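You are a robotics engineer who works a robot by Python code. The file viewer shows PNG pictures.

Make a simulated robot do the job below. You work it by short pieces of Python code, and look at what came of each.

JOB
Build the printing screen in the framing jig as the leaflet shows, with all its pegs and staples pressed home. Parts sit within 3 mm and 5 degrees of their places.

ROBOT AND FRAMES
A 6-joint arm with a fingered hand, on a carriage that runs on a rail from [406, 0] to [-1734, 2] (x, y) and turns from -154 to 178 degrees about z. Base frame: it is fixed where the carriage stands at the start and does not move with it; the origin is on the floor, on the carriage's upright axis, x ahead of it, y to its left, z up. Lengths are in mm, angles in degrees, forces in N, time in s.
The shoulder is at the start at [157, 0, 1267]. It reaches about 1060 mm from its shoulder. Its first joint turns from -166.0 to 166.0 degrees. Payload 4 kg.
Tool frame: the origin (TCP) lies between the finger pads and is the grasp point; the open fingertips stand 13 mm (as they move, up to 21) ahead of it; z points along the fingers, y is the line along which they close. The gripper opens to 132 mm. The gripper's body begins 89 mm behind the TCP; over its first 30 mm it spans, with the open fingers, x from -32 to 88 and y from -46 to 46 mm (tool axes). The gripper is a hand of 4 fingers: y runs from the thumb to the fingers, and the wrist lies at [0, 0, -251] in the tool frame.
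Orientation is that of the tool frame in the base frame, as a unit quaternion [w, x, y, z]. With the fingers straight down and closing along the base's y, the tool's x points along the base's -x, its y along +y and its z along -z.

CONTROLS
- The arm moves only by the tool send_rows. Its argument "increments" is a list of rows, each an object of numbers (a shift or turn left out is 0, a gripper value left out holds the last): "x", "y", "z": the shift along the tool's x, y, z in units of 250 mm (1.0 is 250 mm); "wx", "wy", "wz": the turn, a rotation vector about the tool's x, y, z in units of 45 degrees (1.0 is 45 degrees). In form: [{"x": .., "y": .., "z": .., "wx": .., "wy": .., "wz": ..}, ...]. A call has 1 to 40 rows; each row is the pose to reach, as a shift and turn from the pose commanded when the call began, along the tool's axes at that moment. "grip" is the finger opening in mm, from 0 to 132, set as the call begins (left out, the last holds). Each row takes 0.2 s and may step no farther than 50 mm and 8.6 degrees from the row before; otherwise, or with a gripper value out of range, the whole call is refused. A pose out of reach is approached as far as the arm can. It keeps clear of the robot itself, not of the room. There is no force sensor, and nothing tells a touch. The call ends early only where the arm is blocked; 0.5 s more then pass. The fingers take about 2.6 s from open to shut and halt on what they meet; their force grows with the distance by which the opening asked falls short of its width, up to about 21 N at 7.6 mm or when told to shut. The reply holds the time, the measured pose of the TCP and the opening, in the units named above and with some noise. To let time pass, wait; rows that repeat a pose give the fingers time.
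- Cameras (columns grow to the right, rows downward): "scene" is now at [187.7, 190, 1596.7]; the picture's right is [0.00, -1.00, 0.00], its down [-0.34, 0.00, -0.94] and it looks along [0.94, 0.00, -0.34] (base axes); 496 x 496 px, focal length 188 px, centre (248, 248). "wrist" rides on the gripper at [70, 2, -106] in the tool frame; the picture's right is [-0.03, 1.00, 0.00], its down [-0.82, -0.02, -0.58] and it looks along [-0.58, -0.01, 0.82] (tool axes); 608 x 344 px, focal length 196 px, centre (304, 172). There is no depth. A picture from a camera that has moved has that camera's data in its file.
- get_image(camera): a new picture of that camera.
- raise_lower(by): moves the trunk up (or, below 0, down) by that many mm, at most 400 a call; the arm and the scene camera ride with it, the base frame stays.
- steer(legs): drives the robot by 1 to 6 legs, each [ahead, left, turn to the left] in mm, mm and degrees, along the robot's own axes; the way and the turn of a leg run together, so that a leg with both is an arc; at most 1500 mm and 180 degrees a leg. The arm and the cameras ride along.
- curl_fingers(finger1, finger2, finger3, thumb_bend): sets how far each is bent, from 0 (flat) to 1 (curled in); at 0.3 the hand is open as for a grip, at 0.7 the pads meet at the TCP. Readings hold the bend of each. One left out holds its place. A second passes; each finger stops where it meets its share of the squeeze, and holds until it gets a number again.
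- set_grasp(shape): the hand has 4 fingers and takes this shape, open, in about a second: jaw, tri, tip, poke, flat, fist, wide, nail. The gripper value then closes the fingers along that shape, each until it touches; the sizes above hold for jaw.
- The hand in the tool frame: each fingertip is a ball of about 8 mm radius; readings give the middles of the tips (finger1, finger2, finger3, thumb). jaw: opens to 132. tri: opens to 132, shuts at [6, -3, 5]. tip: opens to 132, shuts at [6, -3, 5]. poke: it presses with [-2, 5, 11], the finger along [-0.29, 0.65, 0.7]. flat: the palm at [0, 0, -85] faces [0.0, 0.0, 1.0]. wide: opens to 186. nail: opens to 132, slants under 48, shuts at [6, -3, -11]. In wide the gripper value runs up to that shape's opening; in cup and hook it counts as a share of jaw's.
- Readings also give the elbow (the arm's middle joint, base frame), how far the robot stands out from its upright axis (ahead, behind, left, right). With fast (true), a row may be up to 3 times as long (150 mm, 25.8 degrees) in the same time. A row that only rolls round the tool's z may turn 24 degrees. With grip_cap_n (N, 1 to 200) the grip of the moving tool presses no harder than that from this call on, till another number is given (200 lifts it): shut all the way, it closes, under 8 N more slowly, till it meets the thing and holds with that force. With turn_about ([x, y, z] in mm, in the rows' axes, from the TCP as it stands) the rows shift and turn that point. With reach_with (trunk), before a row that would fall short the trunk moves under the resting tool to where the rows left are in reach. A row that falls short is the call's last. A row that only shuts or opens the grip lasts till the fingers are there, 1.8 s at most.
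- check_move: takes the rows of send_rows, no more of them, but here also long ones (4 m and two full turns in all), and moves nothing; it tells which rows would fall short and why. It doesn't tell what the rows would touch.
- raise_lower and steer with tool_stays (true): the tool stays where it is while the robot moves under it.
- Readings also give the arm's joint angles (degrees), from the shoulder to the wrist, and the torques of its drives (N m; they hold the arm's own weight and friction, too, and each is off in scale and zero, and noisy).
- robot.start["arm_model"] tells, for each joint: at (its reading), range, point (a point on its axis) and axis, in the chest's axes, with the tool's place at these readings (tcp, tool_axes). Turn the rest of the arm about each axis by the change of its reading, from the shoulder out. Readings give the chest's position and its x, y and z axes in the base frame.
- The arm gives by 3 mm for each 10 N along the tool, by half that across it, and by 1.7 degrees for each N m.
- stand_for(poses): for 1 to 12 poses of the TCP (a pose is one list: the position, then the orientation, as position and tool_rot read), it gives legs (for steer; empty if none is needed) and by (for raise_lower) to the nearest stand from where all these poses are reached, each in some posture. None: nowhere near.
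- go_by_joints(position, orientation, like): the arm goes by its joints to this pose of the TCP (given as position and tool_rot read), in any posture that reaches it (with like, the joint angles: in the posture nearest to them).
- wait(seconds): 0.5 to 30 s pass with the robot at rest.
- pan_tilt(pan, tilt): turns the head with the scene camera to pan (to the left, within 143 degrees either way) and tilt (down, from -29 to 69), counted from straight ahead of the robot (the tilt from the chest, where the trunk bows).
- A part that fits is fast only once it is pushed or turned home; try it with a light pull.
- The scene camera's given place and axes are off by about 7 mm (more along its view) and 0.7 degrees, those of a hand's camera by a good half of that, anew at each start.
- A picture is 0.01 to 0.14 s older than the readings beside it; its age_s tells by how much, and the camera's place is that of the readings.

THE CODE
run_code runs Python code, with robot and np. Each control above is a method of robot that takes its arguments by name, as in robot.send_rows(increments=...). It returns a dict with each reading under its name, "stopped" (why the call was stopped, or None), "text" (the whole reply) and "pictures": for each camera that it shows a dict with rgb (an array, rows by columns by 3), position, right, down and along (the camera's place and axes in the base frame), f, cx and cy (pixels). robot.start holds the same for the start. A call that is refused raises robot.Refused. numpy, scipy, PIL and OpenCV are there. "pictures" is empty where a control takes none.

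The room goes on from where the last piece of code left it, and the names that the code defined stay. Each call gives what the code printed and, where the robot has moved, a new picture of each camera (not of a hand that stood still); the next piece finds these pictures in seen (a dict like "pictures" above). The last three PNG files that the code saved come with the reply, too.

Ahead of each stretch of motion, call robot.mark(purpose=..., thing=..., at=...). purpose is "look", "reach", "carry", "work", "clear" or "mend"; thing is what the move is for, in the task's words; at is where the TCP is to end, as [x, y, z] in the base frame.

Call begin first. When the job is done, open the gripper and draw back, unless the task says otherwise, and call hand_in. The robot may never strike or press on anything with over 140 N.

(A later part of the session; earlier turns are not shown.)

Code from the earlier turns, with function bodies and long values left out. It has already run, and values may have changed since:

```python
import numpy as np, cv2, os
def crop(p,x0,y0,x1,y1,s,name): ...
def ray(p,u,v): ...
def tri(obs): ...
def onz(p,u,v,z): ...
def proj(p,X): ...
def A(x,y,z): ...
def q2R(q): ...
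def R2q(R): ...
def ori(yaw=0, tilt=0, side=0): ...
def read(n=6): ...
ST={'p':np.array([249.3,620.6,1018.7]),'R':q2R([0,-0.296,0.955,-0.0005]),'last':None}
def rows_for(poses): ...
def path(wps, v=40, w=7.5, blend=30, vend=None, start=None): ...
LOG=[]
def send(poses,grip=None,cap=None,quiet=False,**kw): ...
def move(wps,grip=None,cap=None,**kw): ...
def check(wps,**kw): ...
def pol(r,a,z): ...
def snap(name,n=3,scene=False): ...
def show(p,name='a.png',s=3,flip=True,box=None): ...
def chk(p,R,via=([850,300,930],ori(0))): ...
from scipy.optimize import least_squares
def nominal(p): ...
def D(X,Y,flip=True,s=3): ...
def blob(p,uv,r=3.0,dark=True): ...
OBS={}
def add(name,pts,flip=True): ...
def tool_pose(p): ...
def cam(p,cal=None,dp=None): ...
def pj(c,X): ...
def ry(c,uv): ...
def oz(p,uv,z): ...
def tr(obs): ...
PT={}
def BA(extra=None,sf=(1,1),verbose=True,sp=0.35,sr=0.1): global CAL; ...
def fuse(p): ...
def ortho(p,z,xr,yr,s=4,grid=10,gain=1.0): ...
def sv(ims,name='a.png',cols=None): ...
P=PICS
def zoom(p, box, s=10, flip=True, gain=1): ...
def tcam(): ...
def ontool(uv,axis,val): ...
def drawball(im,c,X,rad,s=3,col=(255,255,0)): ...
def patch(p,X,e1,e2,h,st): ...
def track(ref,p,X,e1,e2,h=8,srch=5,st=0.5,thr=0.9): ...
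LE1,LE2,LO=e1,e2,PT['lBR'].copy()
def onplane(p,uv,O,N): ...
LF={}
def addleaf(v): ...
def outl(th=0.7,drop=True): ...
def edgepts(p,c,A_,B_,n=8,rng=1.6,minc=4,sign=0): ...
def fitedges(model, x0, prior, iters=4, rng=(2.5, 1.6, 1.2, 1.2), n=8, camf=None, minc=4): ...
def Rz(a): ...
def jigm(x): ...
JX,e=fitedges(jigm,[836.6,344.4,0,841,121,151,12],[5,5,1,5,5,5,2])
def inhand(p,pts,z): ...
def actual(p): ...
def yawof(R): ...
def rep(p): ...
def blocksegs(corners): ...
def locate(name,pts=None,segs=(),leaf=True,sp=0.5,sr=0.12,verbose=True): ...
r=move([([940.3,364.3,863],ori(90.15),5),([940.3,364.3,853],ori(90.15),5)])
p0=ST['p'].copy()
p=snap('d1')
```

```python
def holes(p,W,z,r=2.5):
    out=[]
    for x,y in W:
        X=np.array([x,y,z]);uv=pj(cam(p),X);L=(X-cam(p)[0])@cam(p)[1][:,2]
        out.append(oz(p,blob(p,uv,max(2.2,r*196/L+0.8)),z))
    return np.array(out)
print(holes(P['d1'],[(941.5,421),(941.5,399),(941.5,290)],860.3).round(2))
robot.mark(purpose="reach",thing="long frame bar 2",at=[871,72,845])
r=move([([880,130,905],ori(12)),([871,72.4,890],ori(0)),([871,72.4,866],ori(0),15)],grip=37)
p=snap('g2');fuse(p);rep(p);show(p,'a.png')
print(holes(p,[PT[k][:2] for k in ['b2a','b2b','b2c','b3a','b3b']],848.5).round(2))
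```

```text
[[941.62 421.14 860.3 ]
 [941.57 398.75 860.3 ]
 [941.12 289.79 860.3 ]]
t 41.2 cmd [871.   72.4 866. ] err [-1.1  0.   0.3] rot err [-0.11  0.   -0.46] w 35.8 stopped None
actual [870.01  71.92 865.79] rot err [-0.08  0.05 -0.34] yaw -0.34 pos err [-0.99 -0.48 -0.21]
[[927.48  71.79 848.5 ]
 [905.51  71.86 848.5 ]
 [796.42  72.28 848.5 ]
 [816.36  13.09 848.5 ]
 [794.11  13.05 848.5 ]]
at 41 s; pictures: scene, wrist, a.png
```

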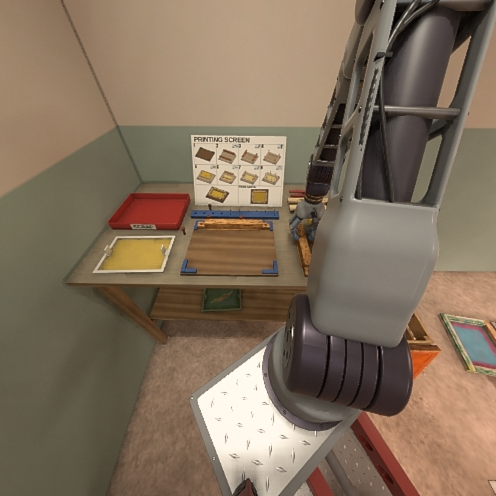

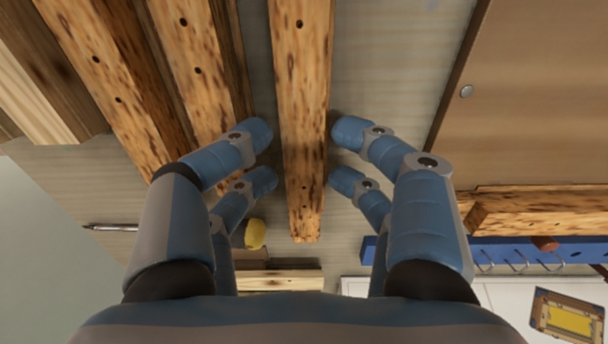

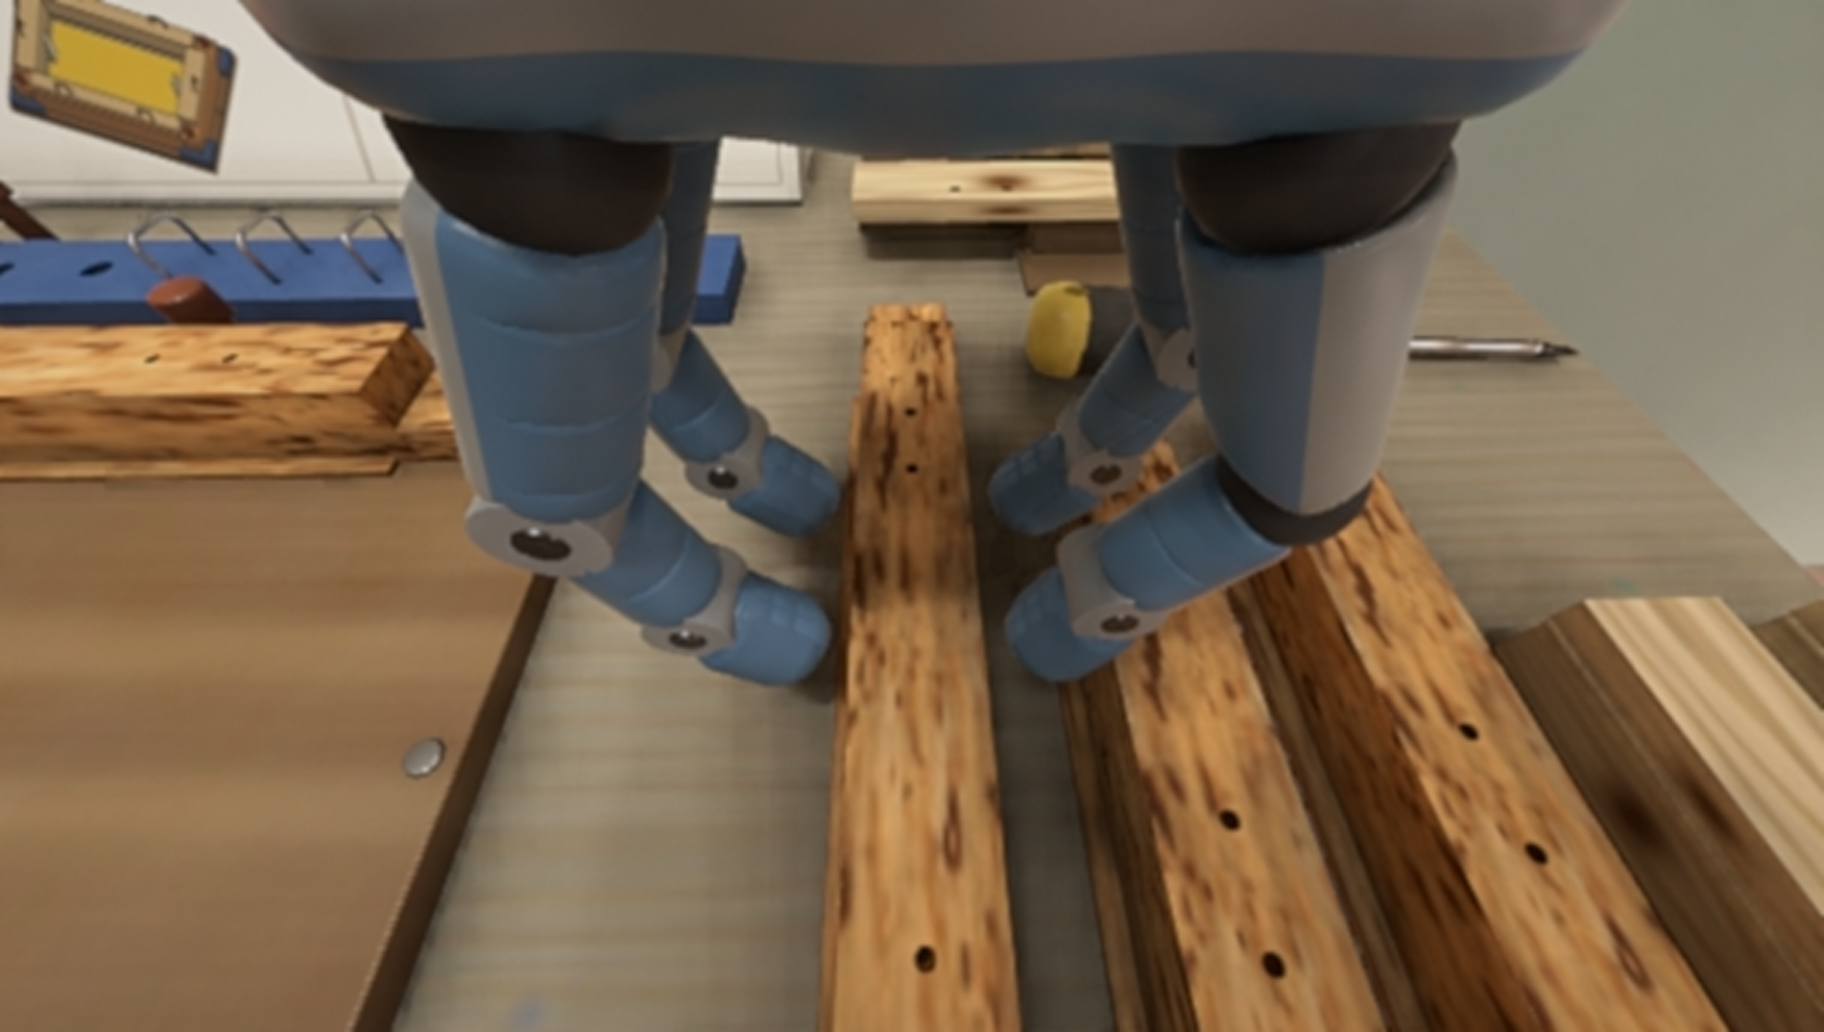

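```python
s=P['s3'];print(s['position'])
for z in (917,880,850): print(z,[onz(s,u,v,z).round() for u,v in [(280,332),(191,397),(228,495)]])
r=move([([871.5,72.5,845.3],ori(0.1),8)])
r=send([(ST['p'],ST['R'])],grip=0,cap=20)
print(r['fingertips'])
p=snap('g2c');fuse(p);rep(p)
print(inhand(p,[(911,359,2.5),(912,418,2.5),(925,967,6)],-3).round(2))
check([([871,72.5,865],ori(0),12),([868,85,905],ori(0),25),([800,290,905],ori(-70)),([731.5,324.8,900],ori(-90)),([731.5,324.8,870],ori(-90),15)])
```

```text
[ 332.3  279.4 1363.5]
917 [array([477., 208., 917.]), array([359., 386., 917.]), array([247., 308., 917.])]
880 [array([489., 202., 880.]), array([361., 395., 880.]), array([240., 310., 880.])]
850 [array([499., 197., 850.]), array([363., 402., 850.]), array([234., 312., 850.])]
t 42.6 cmd [871.5  72.5 845.3] err [-1.4 -0.7  1.6] rot err [-0.46 -0.23 -0.44] w 35.8 stopped None
t 43.6 cmd [871.5  72.5 845.3] err [-1.4 -0.7 -1.3] rot err [-0.11  0.11 -0.44] w 25.6 stopped None
[[17.9, 19.7, 5.2], [-17.7, 19.8, 5.0], [-17.7, -19.1, 4.5], [17.3, -20.3, 5.0]]
actual [870.96  71.74 844.23] rot err [-0.08  0.08 -0.37] yaw -0.27 pos err [-0.54 -0.76 -1.07]
[[-58.29   0.39  -3.  ]
 [-36.15   0.42  -3.  ]
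 [ 74.05   0.35  -3.  ]]
every row is in reach
fingertips at the last pose, as now bent (base frame): [[751.0, 342.0, 865.0], [751.0, 306.0, 865.0], [711.0, 307.0, 865.0], [711.0, 343.0, 865.0]]
at 44 s; pictures: scene, wrist
```

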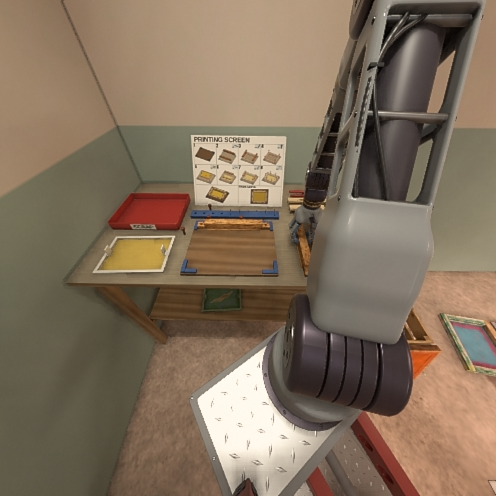

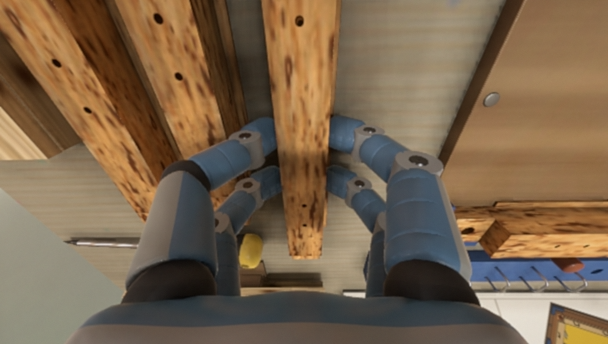

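```python
print(holes(p,[PT[k][:2] for k in ['b3a','b3b','b4a','b4b']],848.5).round(2))
robot.mark(purpose="carry",thing="long frame bar 2",at=[731.5,325,857])
r=move([([871.5,72.5,865],ori(0),12),([868,85,905],ori(0),25),([800,290,905],ori(-70)),([731.5,324.8,895],ori(-90)),([731.5,324.8,868],ori(-90),12)])
p=snap('c2');fuse(p);rep(p);show(p,'a.png')
print(inhand(p,[(911,359,2.5),(912,418,2.5),(925,967,6)],-4.2).round(2))
```

```text
[[816.91  13.12 848.5 ]
 [794.7   13.22 848.5 ]
 [832.1  -42.07 848.5 ]
 [809.9  -42.07 848.5 ]]
t 48.0 cmd [731.5 324.8 868. ] err [-0.9 -1.  -0.7] rot err [-0.08 -0.24 -0.08] w 26.0 stopped None
actual [730.78 324.01 866.77] rot err [-0.15 -0.28 -0.05] yaw -90.05 pos err [-0.72 -0.79 -1.23]
[[-57.66   0.46  -4.2 ]
 [-35.19   0.6   -4.2 ]
 [ 74.08   0.83  -4.2 ]]
at 48 s; pictures: scene, wrist, a.png
```

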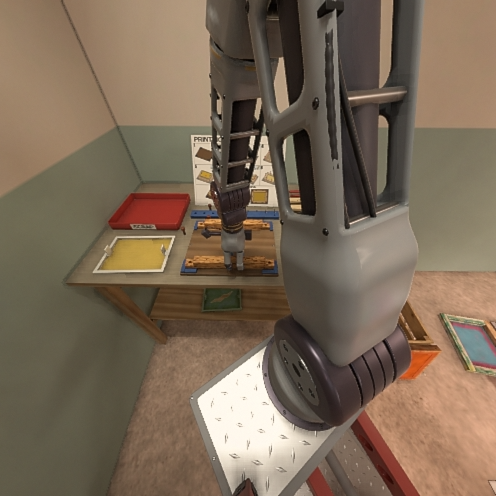

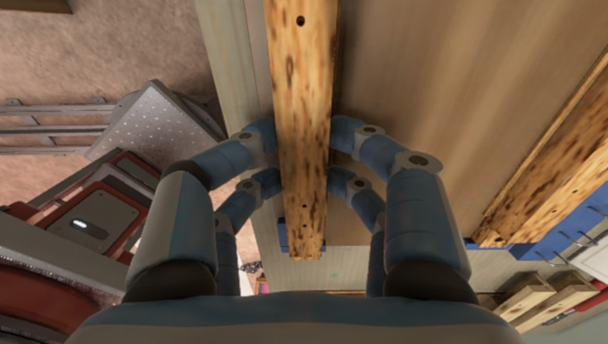

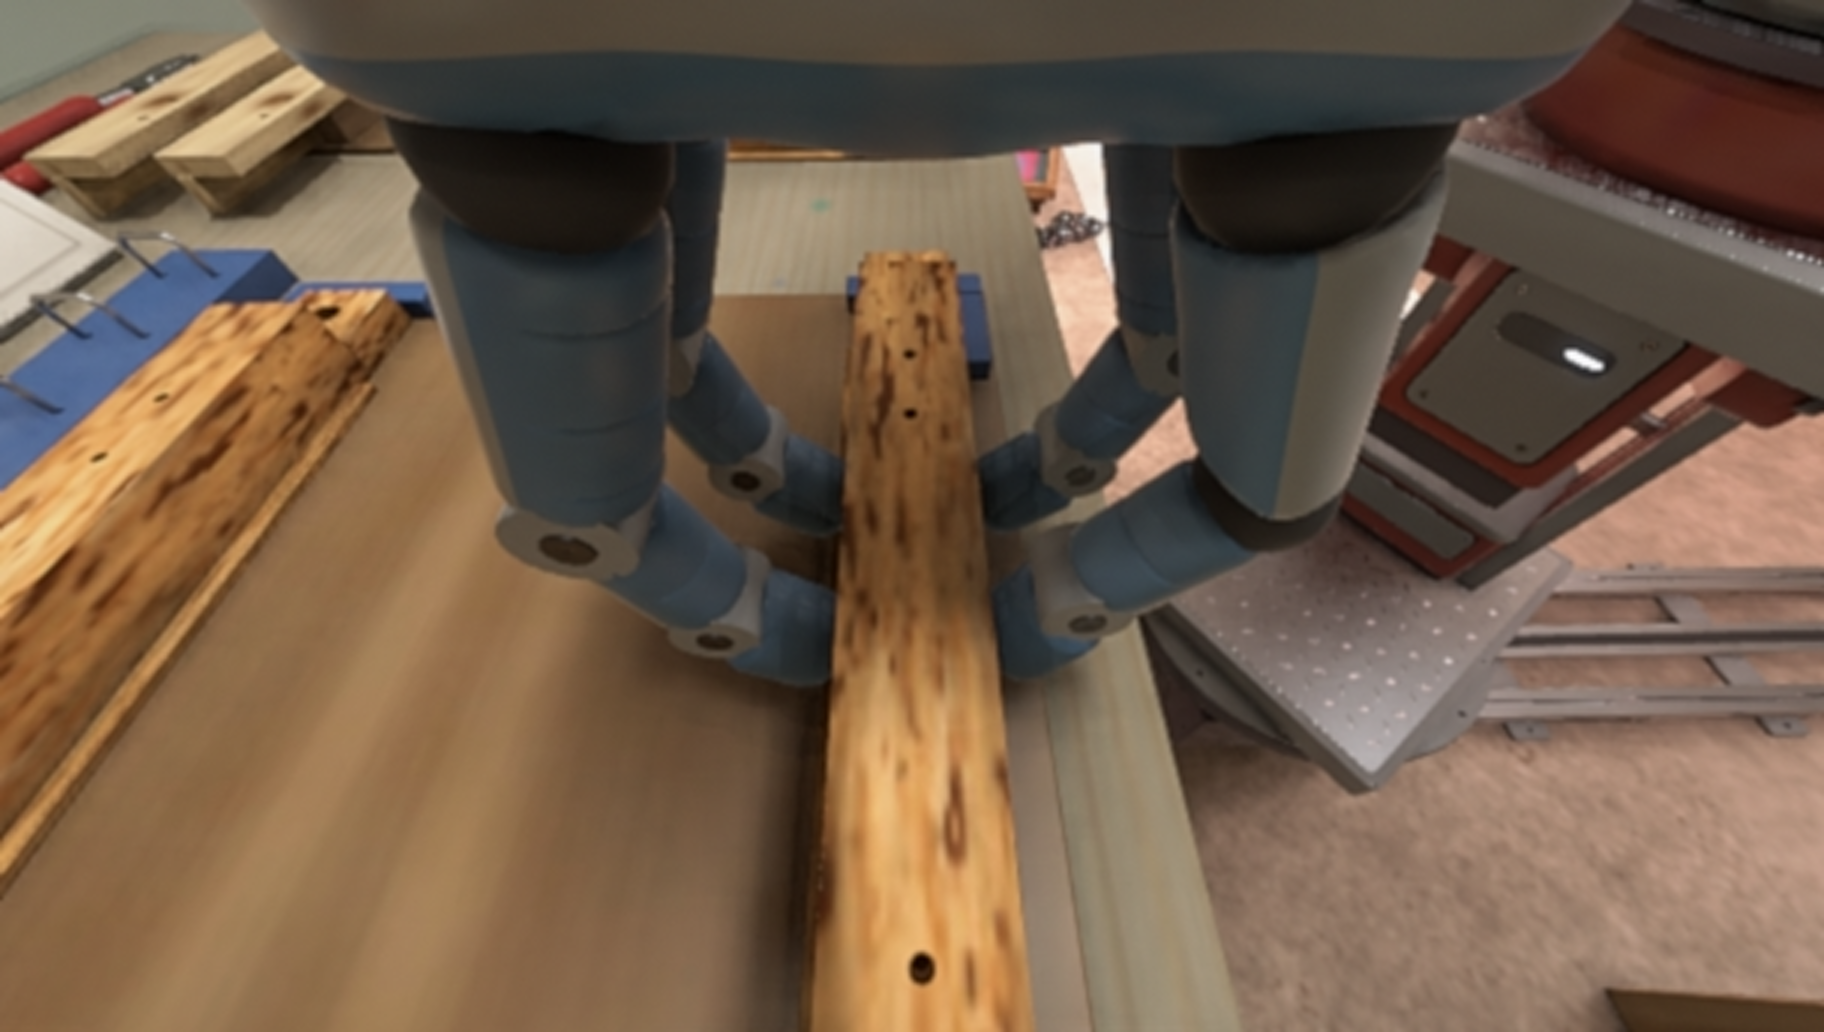

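```python
p=P['c2']
locate('c2',segs=blocksegs([(-1,-1,'c'),(1,-1,'d')]),leaf=False)
print(holes(p,[(941.1,290),(941.1,268)],860.3).round(2))
sv([ortho(p,840.5,(690,770),(170,260),7),ortho(p,840.5,(900,980),(170,260),7)])
```

```text
c2 n 0 12 dp [ 0.7   0.03 -0.17  0.02 -0.    0.07] rms 0.41
actual [731.48 324.04 866.6 ] rot err [-0.12 -0.28  0.02] yaw -89.98 pos err [-0.02 -0.76 -1.4 ]
[[942.75 289.32 860.3 ]
 [942.3  267.37 860.3 ]]
at 48 s; pictures: a.png
```

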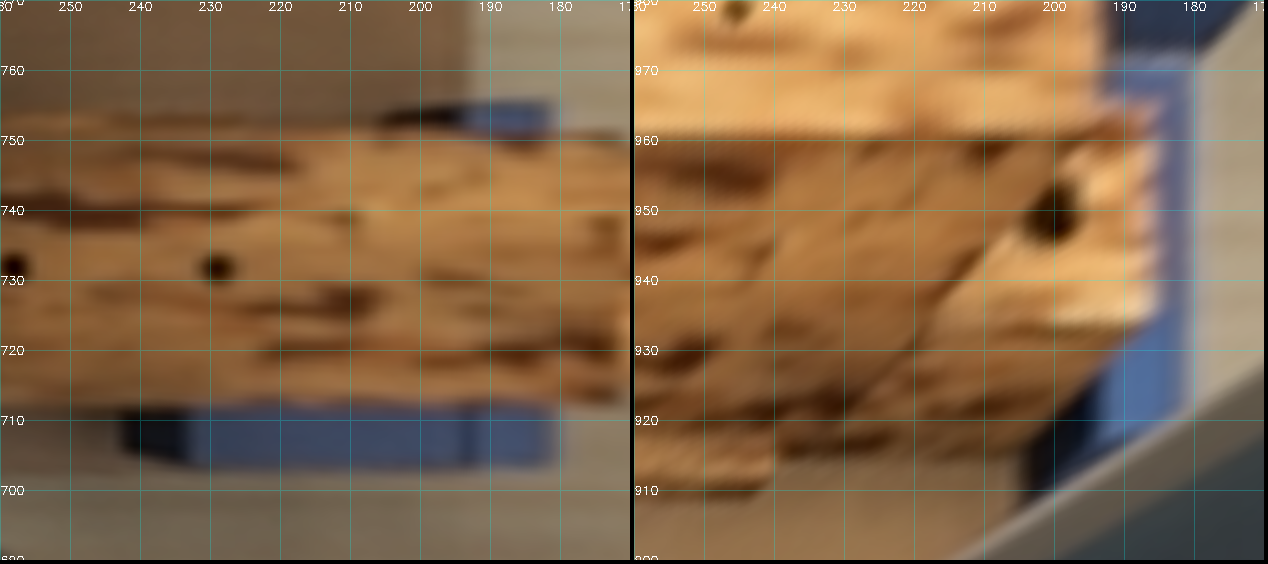

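```python
r=move([([731.2,325.3,865.5],ori(-89.85),5),([731.2,325.3,855.5],ori(-89.85),5)])
print(r['joint torques'],LOG[-2][5])
p=snap('c2c');fuse(p);locate('c2c',segs=blocksegs([(-1,-1,'c'),(1,-1,'d')]),leaf=False);show(p,'a.png')
print(inhand(p,[(911,355,2.5),(912,414,2.5),(922,967,6)],-4.2).round(2))
```

```text
t 49.1 cmd [731.2 325.3 855.5] err [ 0.7 -0.1  0.8] rot err [ 0.   -0.32 -0.23] w 26.3 stopped None
[-0.8, -21.14, 0.37, -4.86, -0.2, -0.04, 0.16] [-1.01, -23.41, 0.48, -6.09, -0.14, 0.06, 0.1]
c2c n 0 12 dp [-0.01 -0.02  0.03 -0.01 -0.02 -0.02] rms 1.12
actual [732.04 325.3  856.75] rot err [-0.02 -0.39 -0.14] yaw -89.99 pos err [ 0.84 -0.    1.25]
[[-57.29   0.5   -4.2 ]
 [-35.02   0.52  -4.2 ]
 [ 74.     0.78  -4.2 ]]
at 49 s; pictures: scene, wrist, a.png
```

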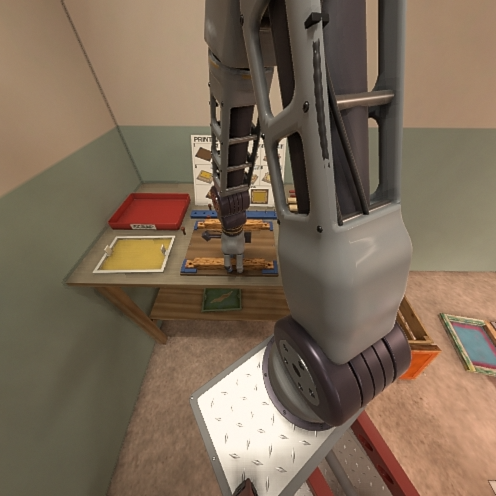

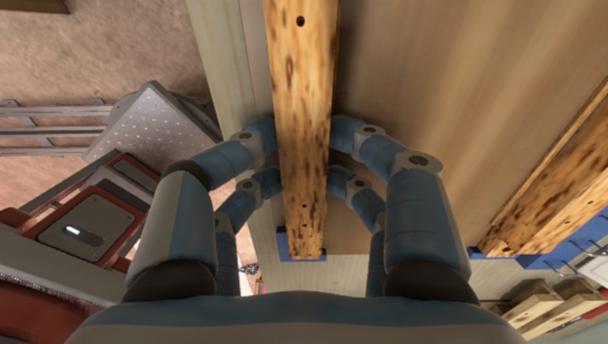

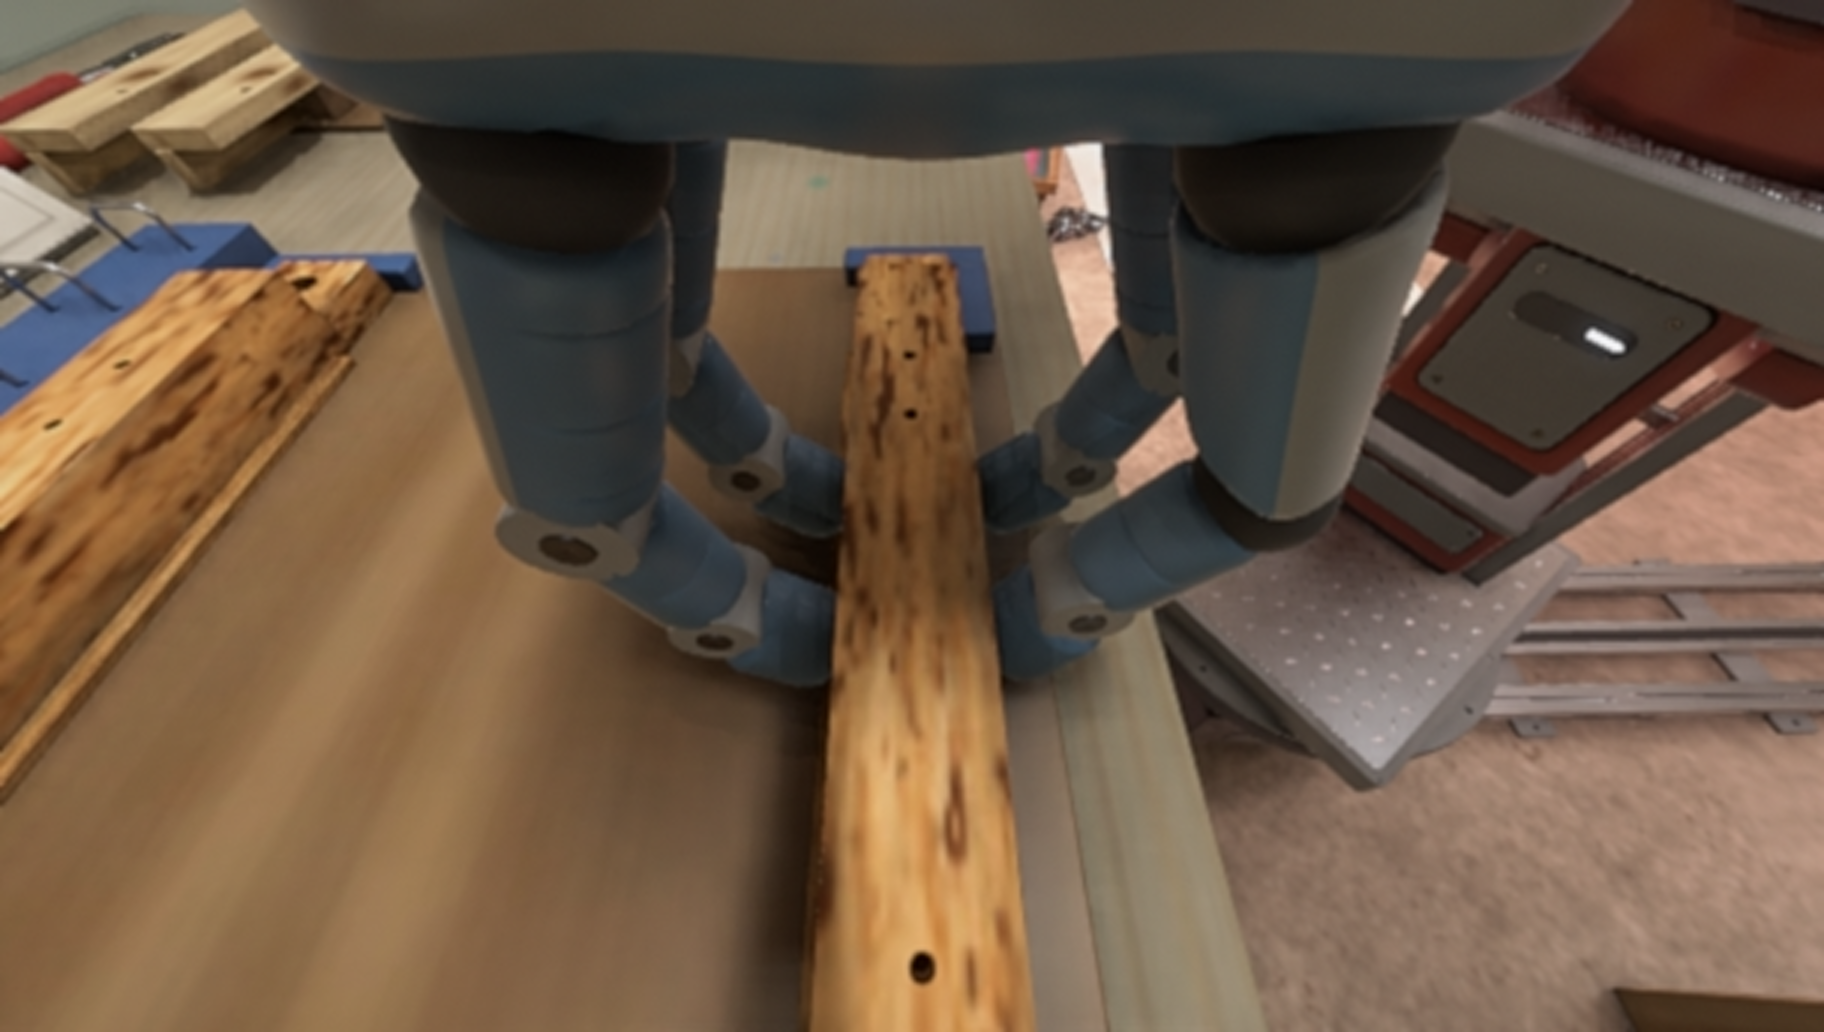

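```python
locate('c2c',segs=blocksegs([(-1,-1,'cd'),(1,-1,'d')]),leaf=False,sp=1)
print(holes(p,[(941.1,290),(941.1,268),(731.5,268),(731.5,290),(731.5,399)],860.3).round(2))
sv([ortho(p,840.5,(690,770),(170,260),7,gain=1.5),ortho(P['c2'],840.5,(690,770),(170,260),7,gain=1.5),ortho(P['bars2'],840.5,(690,770),(170,260),7)])
```

```text
c2c n 0 18 dp [-0.23  0.36 -0.59  0.02  0.03  0.01] rms 0.2
actual [731.82 325.67 856.13] rot err [ 0.   -0.33 -0.11] yaw -89.96 pos err [0.62 0.37 0.63]
[[944.07 289.41 860.3 ]
 [943.49 267.43 860.3 ]
 [732.33 268.35 860.3 ]
 [732.34 290.63 860.3 ]
 [732.53 399.68 860.3 ]]
at 49 s; pictures: a.png
```

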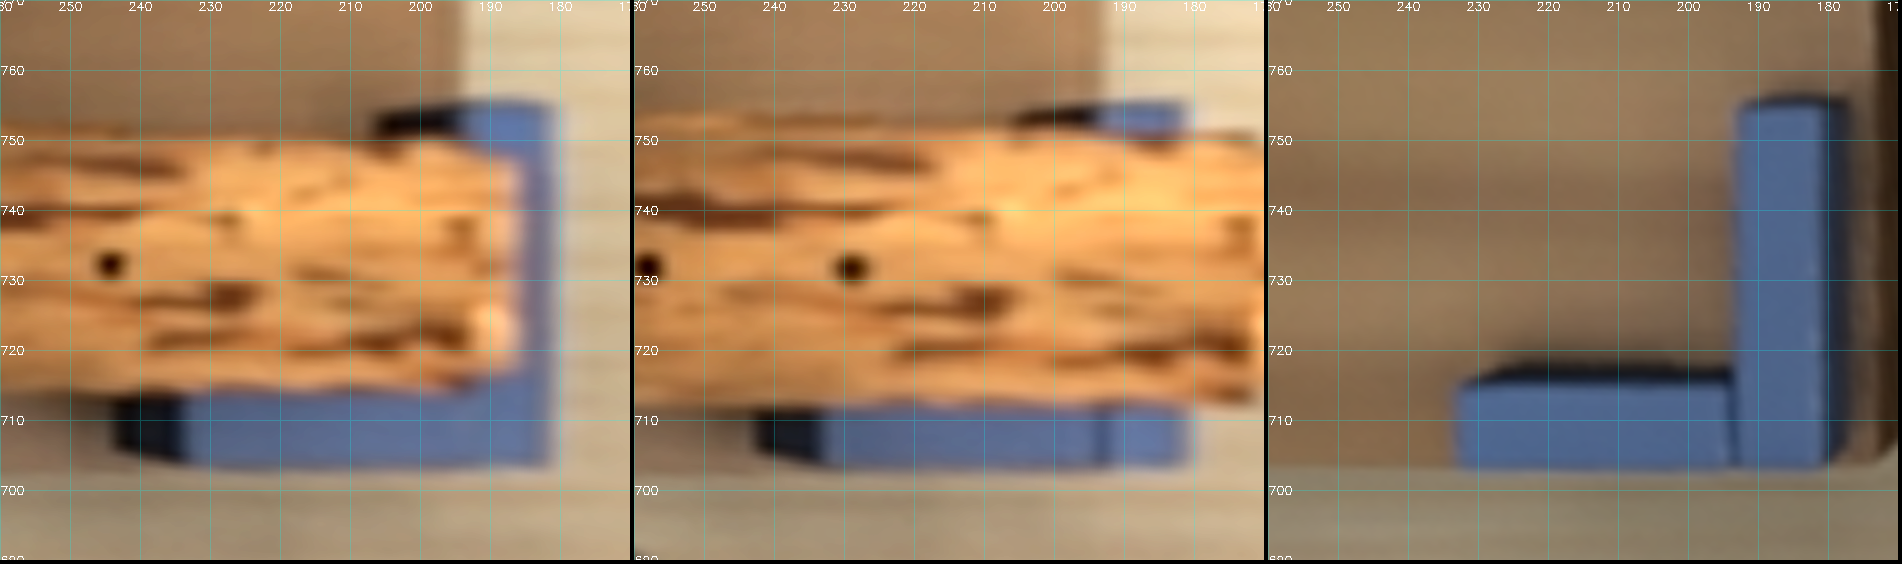

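```python
r=send([(np.array([730.1,324.8,856.0]),ori(-89.85))]*2)
p=snap('c2d');fuse(p);locate('c2d',segs=blocksegs([(-1,-1,'cd'),(1,-1,'d')]),leaf=False,sp=1)
print(holes(p,[(941.1,290),(941.1,268),(731.5,268),(731.5,290),(731.5,399)],860.3).round(2))
```

```text
t 49.6 cmd [730.1 324.8 856. ] err [-0.5  0.7 -0.5] rot err [ 0.   -0.32 -0.23] w 25.9 stopped None
c2d n 0 18 dp [ 0.35  0.1  -0.27  0.01 -0.    0.01] rms 0.12
actual [730.92 325.55 855.93] rot err [ 0.01 -0.38 -0.12] yaw -89.97 pos err [ 0.82  0.75 -0.07]
[[943.86 289.6  860.3 ]
 [943.29 267.61 860.3 ]
 [731.41 268.45 860.3 ]
 [731.46 290.7  860.3 ]
 [731.8  399.56 860.3 ]]
at 50 s; pictures: scene, wrist
```

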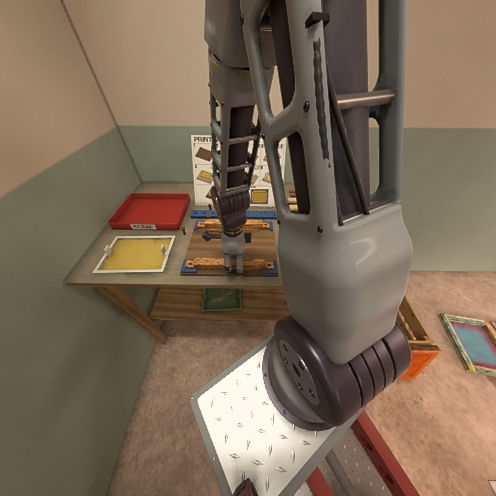

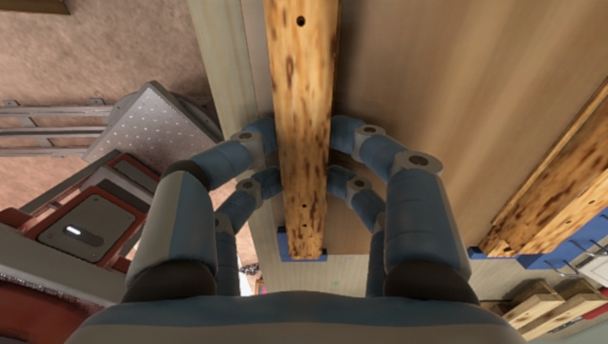

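```python
robot.mark(purpose="clear",thing="long frame bar 2",at=[735,320,885])
p0=ST['p'].copy()
send([(p0,ST['R'])]*3,grip=38)
robot.mark(purpose="reach",thing="short frame bar 1",at=[775,15,846])
move([(p0+[0,0,24],None,12),([765,215,925],ori(-45))],grip=37)
p=snap('d2');fuse(p);locate('d2',segs=blocksegs([(-1,-1,'cd'),(1,-1,'d')]));show(p,'a.png')
```

```text
t 51.2 cmd [730.1 324.8 856. ] err [ 0.4 -0.5 -0.7] rot err [ 0.   -0.16 -0.23] w 38.8 stopped None
t 53.7 cmd [765. 215. 925.] err [-0.5 -0.5  0.1] rot err [ 0.    0.   -0.03] w 39.0 stopped None
d2 n 5 17 dp [-0.05 -0.19  0.26 -0.01  0.01  0.07] rms 0.95
actual [764.82 214.65 925.39] rot err [ 0.02 -0.06  0.08] yaw -44.92 pos err [-0.18 -0.35  0.39]
at 54 s; pictures: scene, wrist, a.png
```

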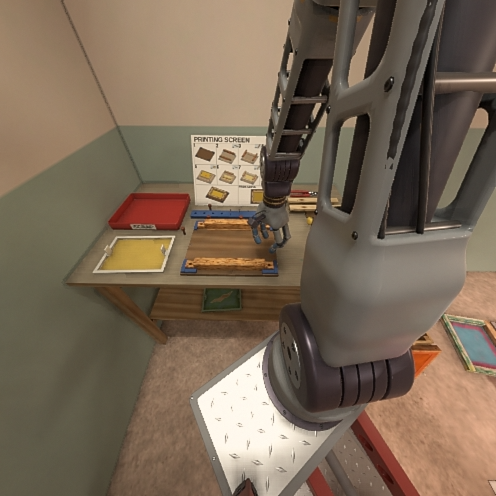

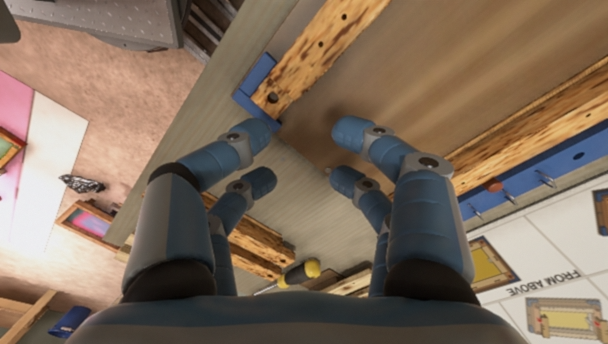

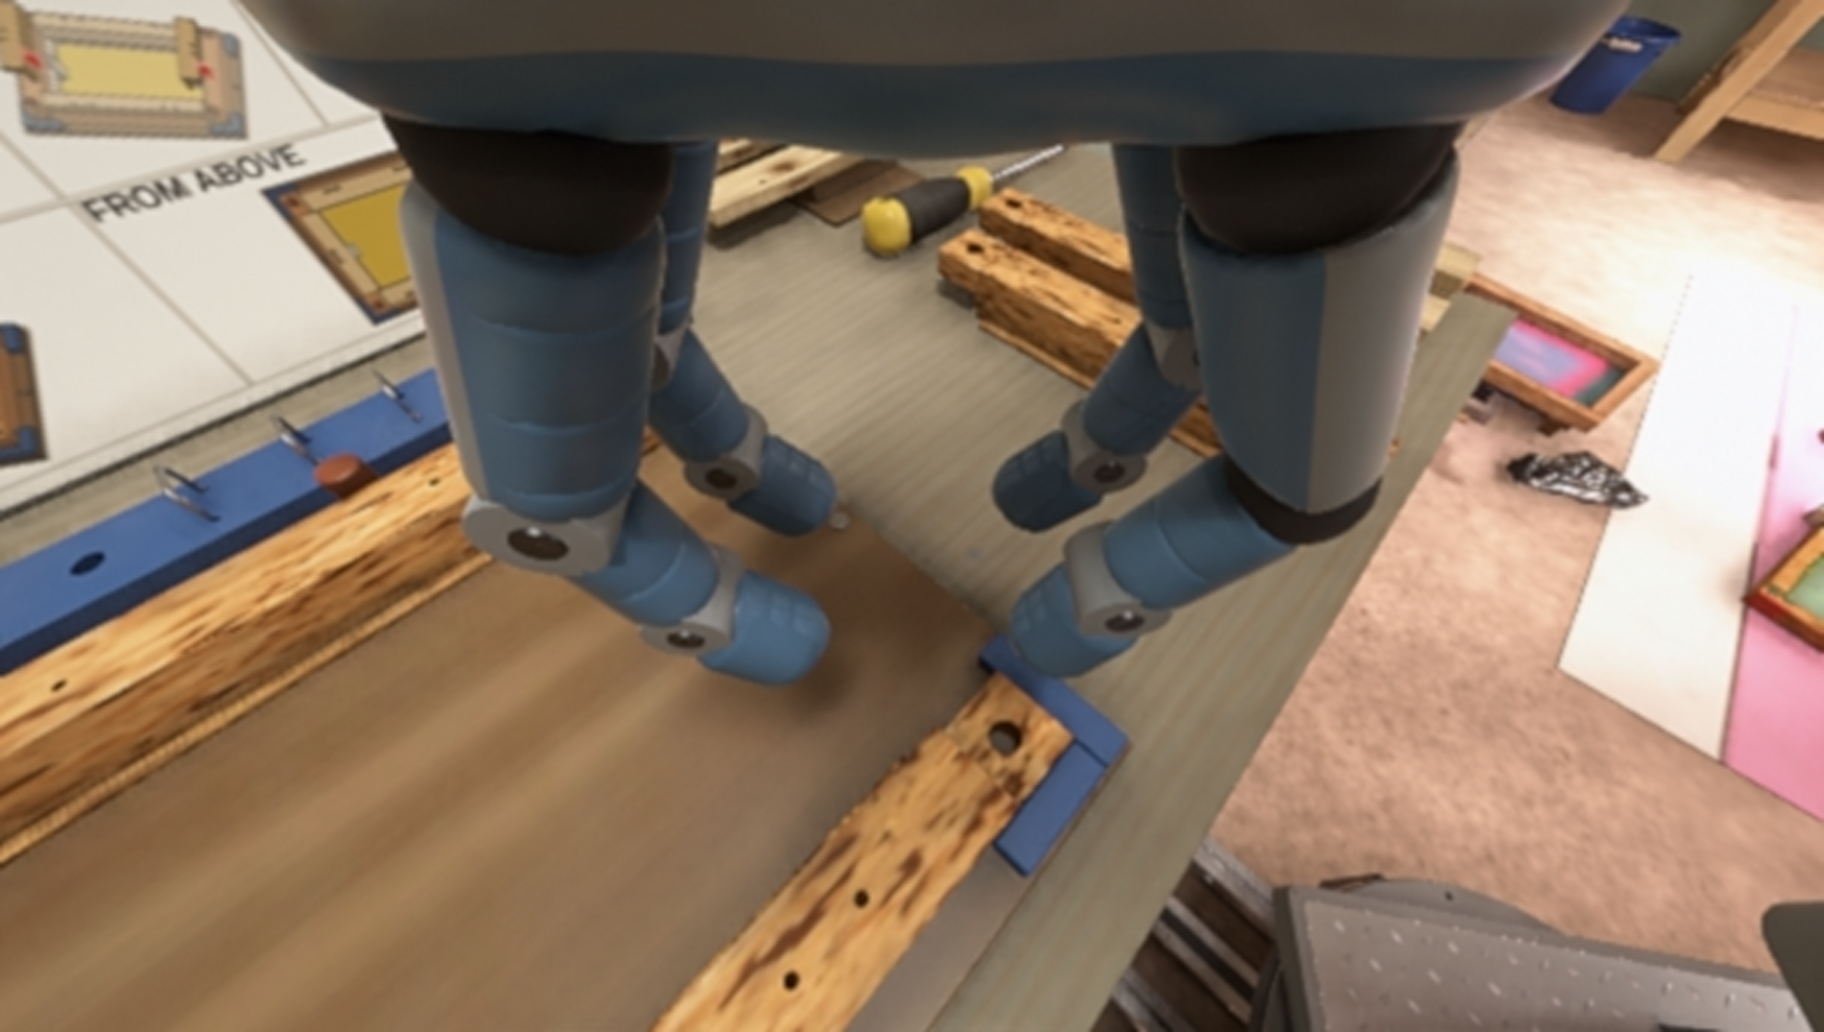

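```python
print(holes(p,[(731.5,268.3),(731.5,290.5),(941.1,290),(941.6,398.8)],860.3).round(2))
sv(ortho(p,846.2,(695,765),(170,245),10,grid=5),'b.png')
r=move([([772,50,910],ori(-5)),([775,15,890],ori(0)),([775,15,866],ori(0),15)],grip=36)
p=snap('g3');fuse(p);rep(p);show(p,'a.png')
print(holes(p,[PT[k][:2] for k in ['b3a','b3b']],848.5).round(2),holes(p,[(700.5,13),(911,13)],848.5,5.5).round(2))
```

```text
[[730.77 269.11 860.3 ]
 [730.81 291.34 860.3 ]
 [942.95 290.85 860.3 ]
 [943.19 399.74 860.3 ]]
t 56.0 cmd [775.  15. 866.] err [-1.6  0.5 -0.3] rot err [ 0.23  0.11 -0.46] w 35.9 stopped None
actual [774.3   15.53 865.85] rot err [ 0.36  0.14 -0.42] yaw -0.42 pos err [-0.7   0.53 -0.15]
[[818.71  14.26 848.5 ]
 [796.61  14.32 848.5 ]] [[700.79  14.92 848.5 ]
 [913.88  13.2  848.5 ]]
at 56 s; pictures: scene, wrist, b.png, a.png
```

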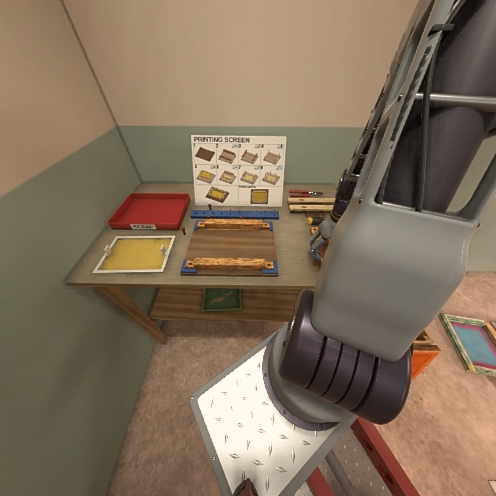

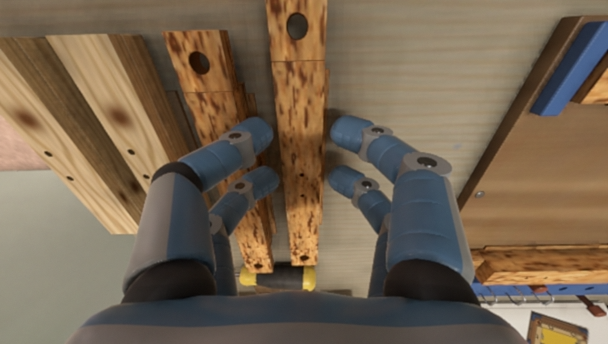

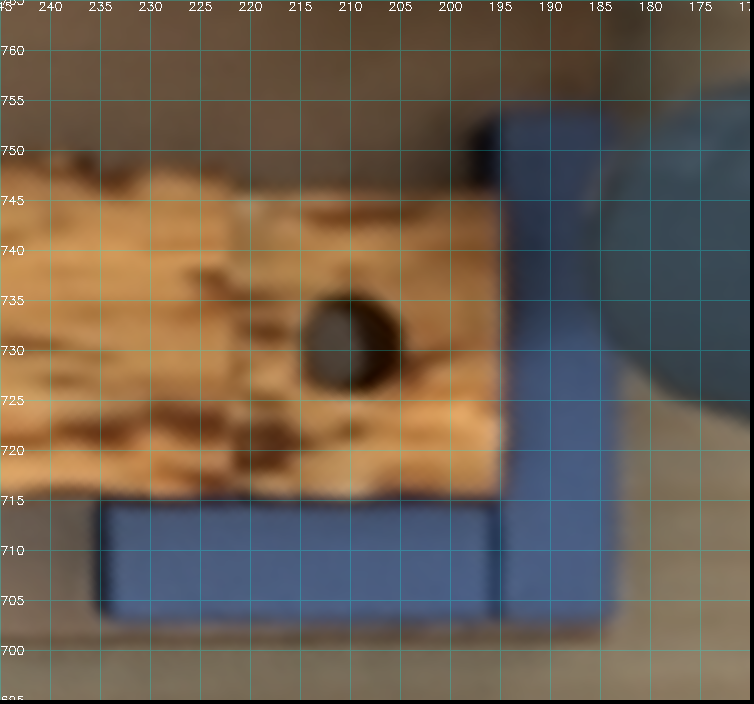

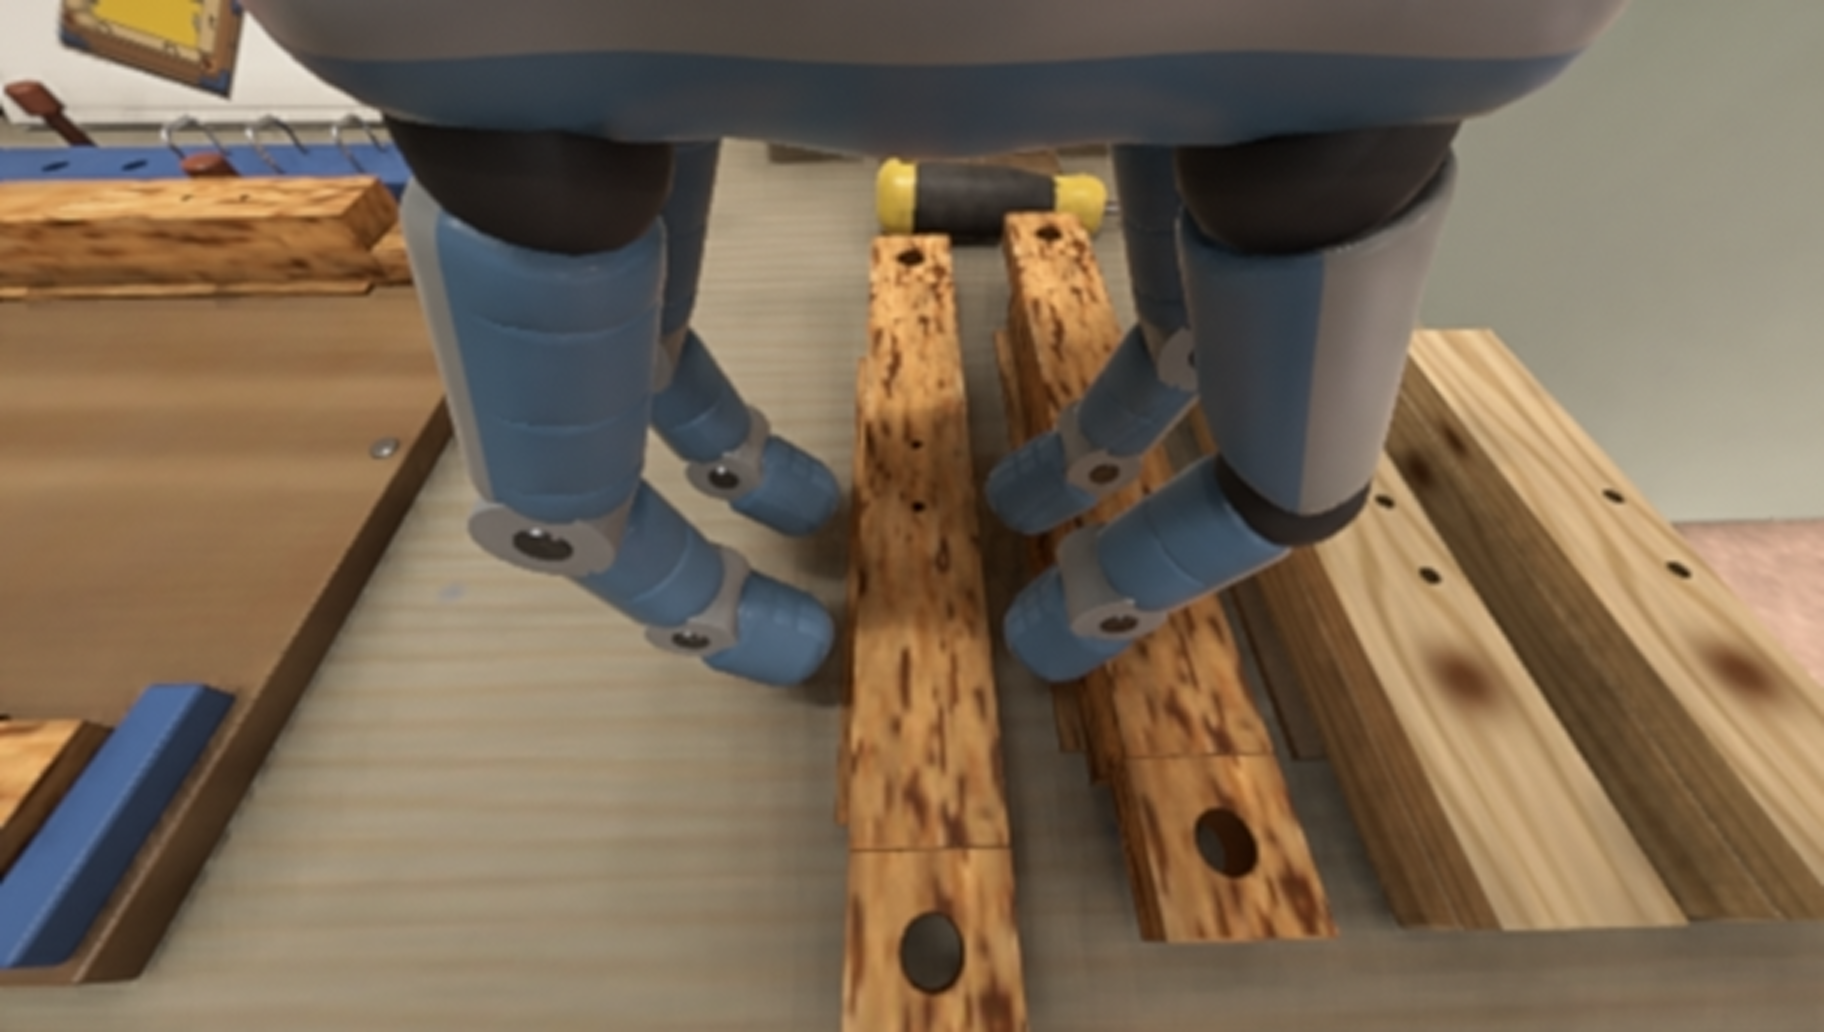

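```python
r=move([([775.5,15.3,847],ori(0.3),8)])
r=send([(ST['p'],ST['R'])],grip=0,cap=20)
p=snap('g3c');fuse(p);rep(p)
robot.mark(purpose="carry",thing="short frame bar 1",at=[806,210,859])
r=move([([775.5,15.3,865],ori(0),12),([778,30,900],ori(0),25),([805.5,209.6,900],ori(0)),([805.5,209.6,882],ori(0),12)])
p=snap('c3');fuse(p);rep(p);show(p,'a.png')
```

```text
t 57.3 cmd [775.5  15.3 847. ] err [-1.1 -0.1 -1.3] rot err [-0.23 -0.23 -0.07] w 35.6 stopped None
t 58.6 cmd [775.5  15.3 847. ] err [-0.7 -1.1 -0.7] rot err [-0.23 -0.12 -0.07] w 26.1 stopped None
actual [775.    14.84 846.41] rot err [-0.09 -0.11 -0.07] yaw 0.23 pos err [-0.5  -0.46 -0.59]
t 61.2 cmd [805.5 209.6 882. ] err [-1.2 -0.2 -0.8] rot err [0.   0.11 0.11] w 26.0 stopped None
actual [805.09 209.18 882.18] rot err [0.1  0.12 0.18] yaw 0.18 pos err [-0.41 -0.42  0.18]
at 61 s; pictures: scene, wrist, a.png
```

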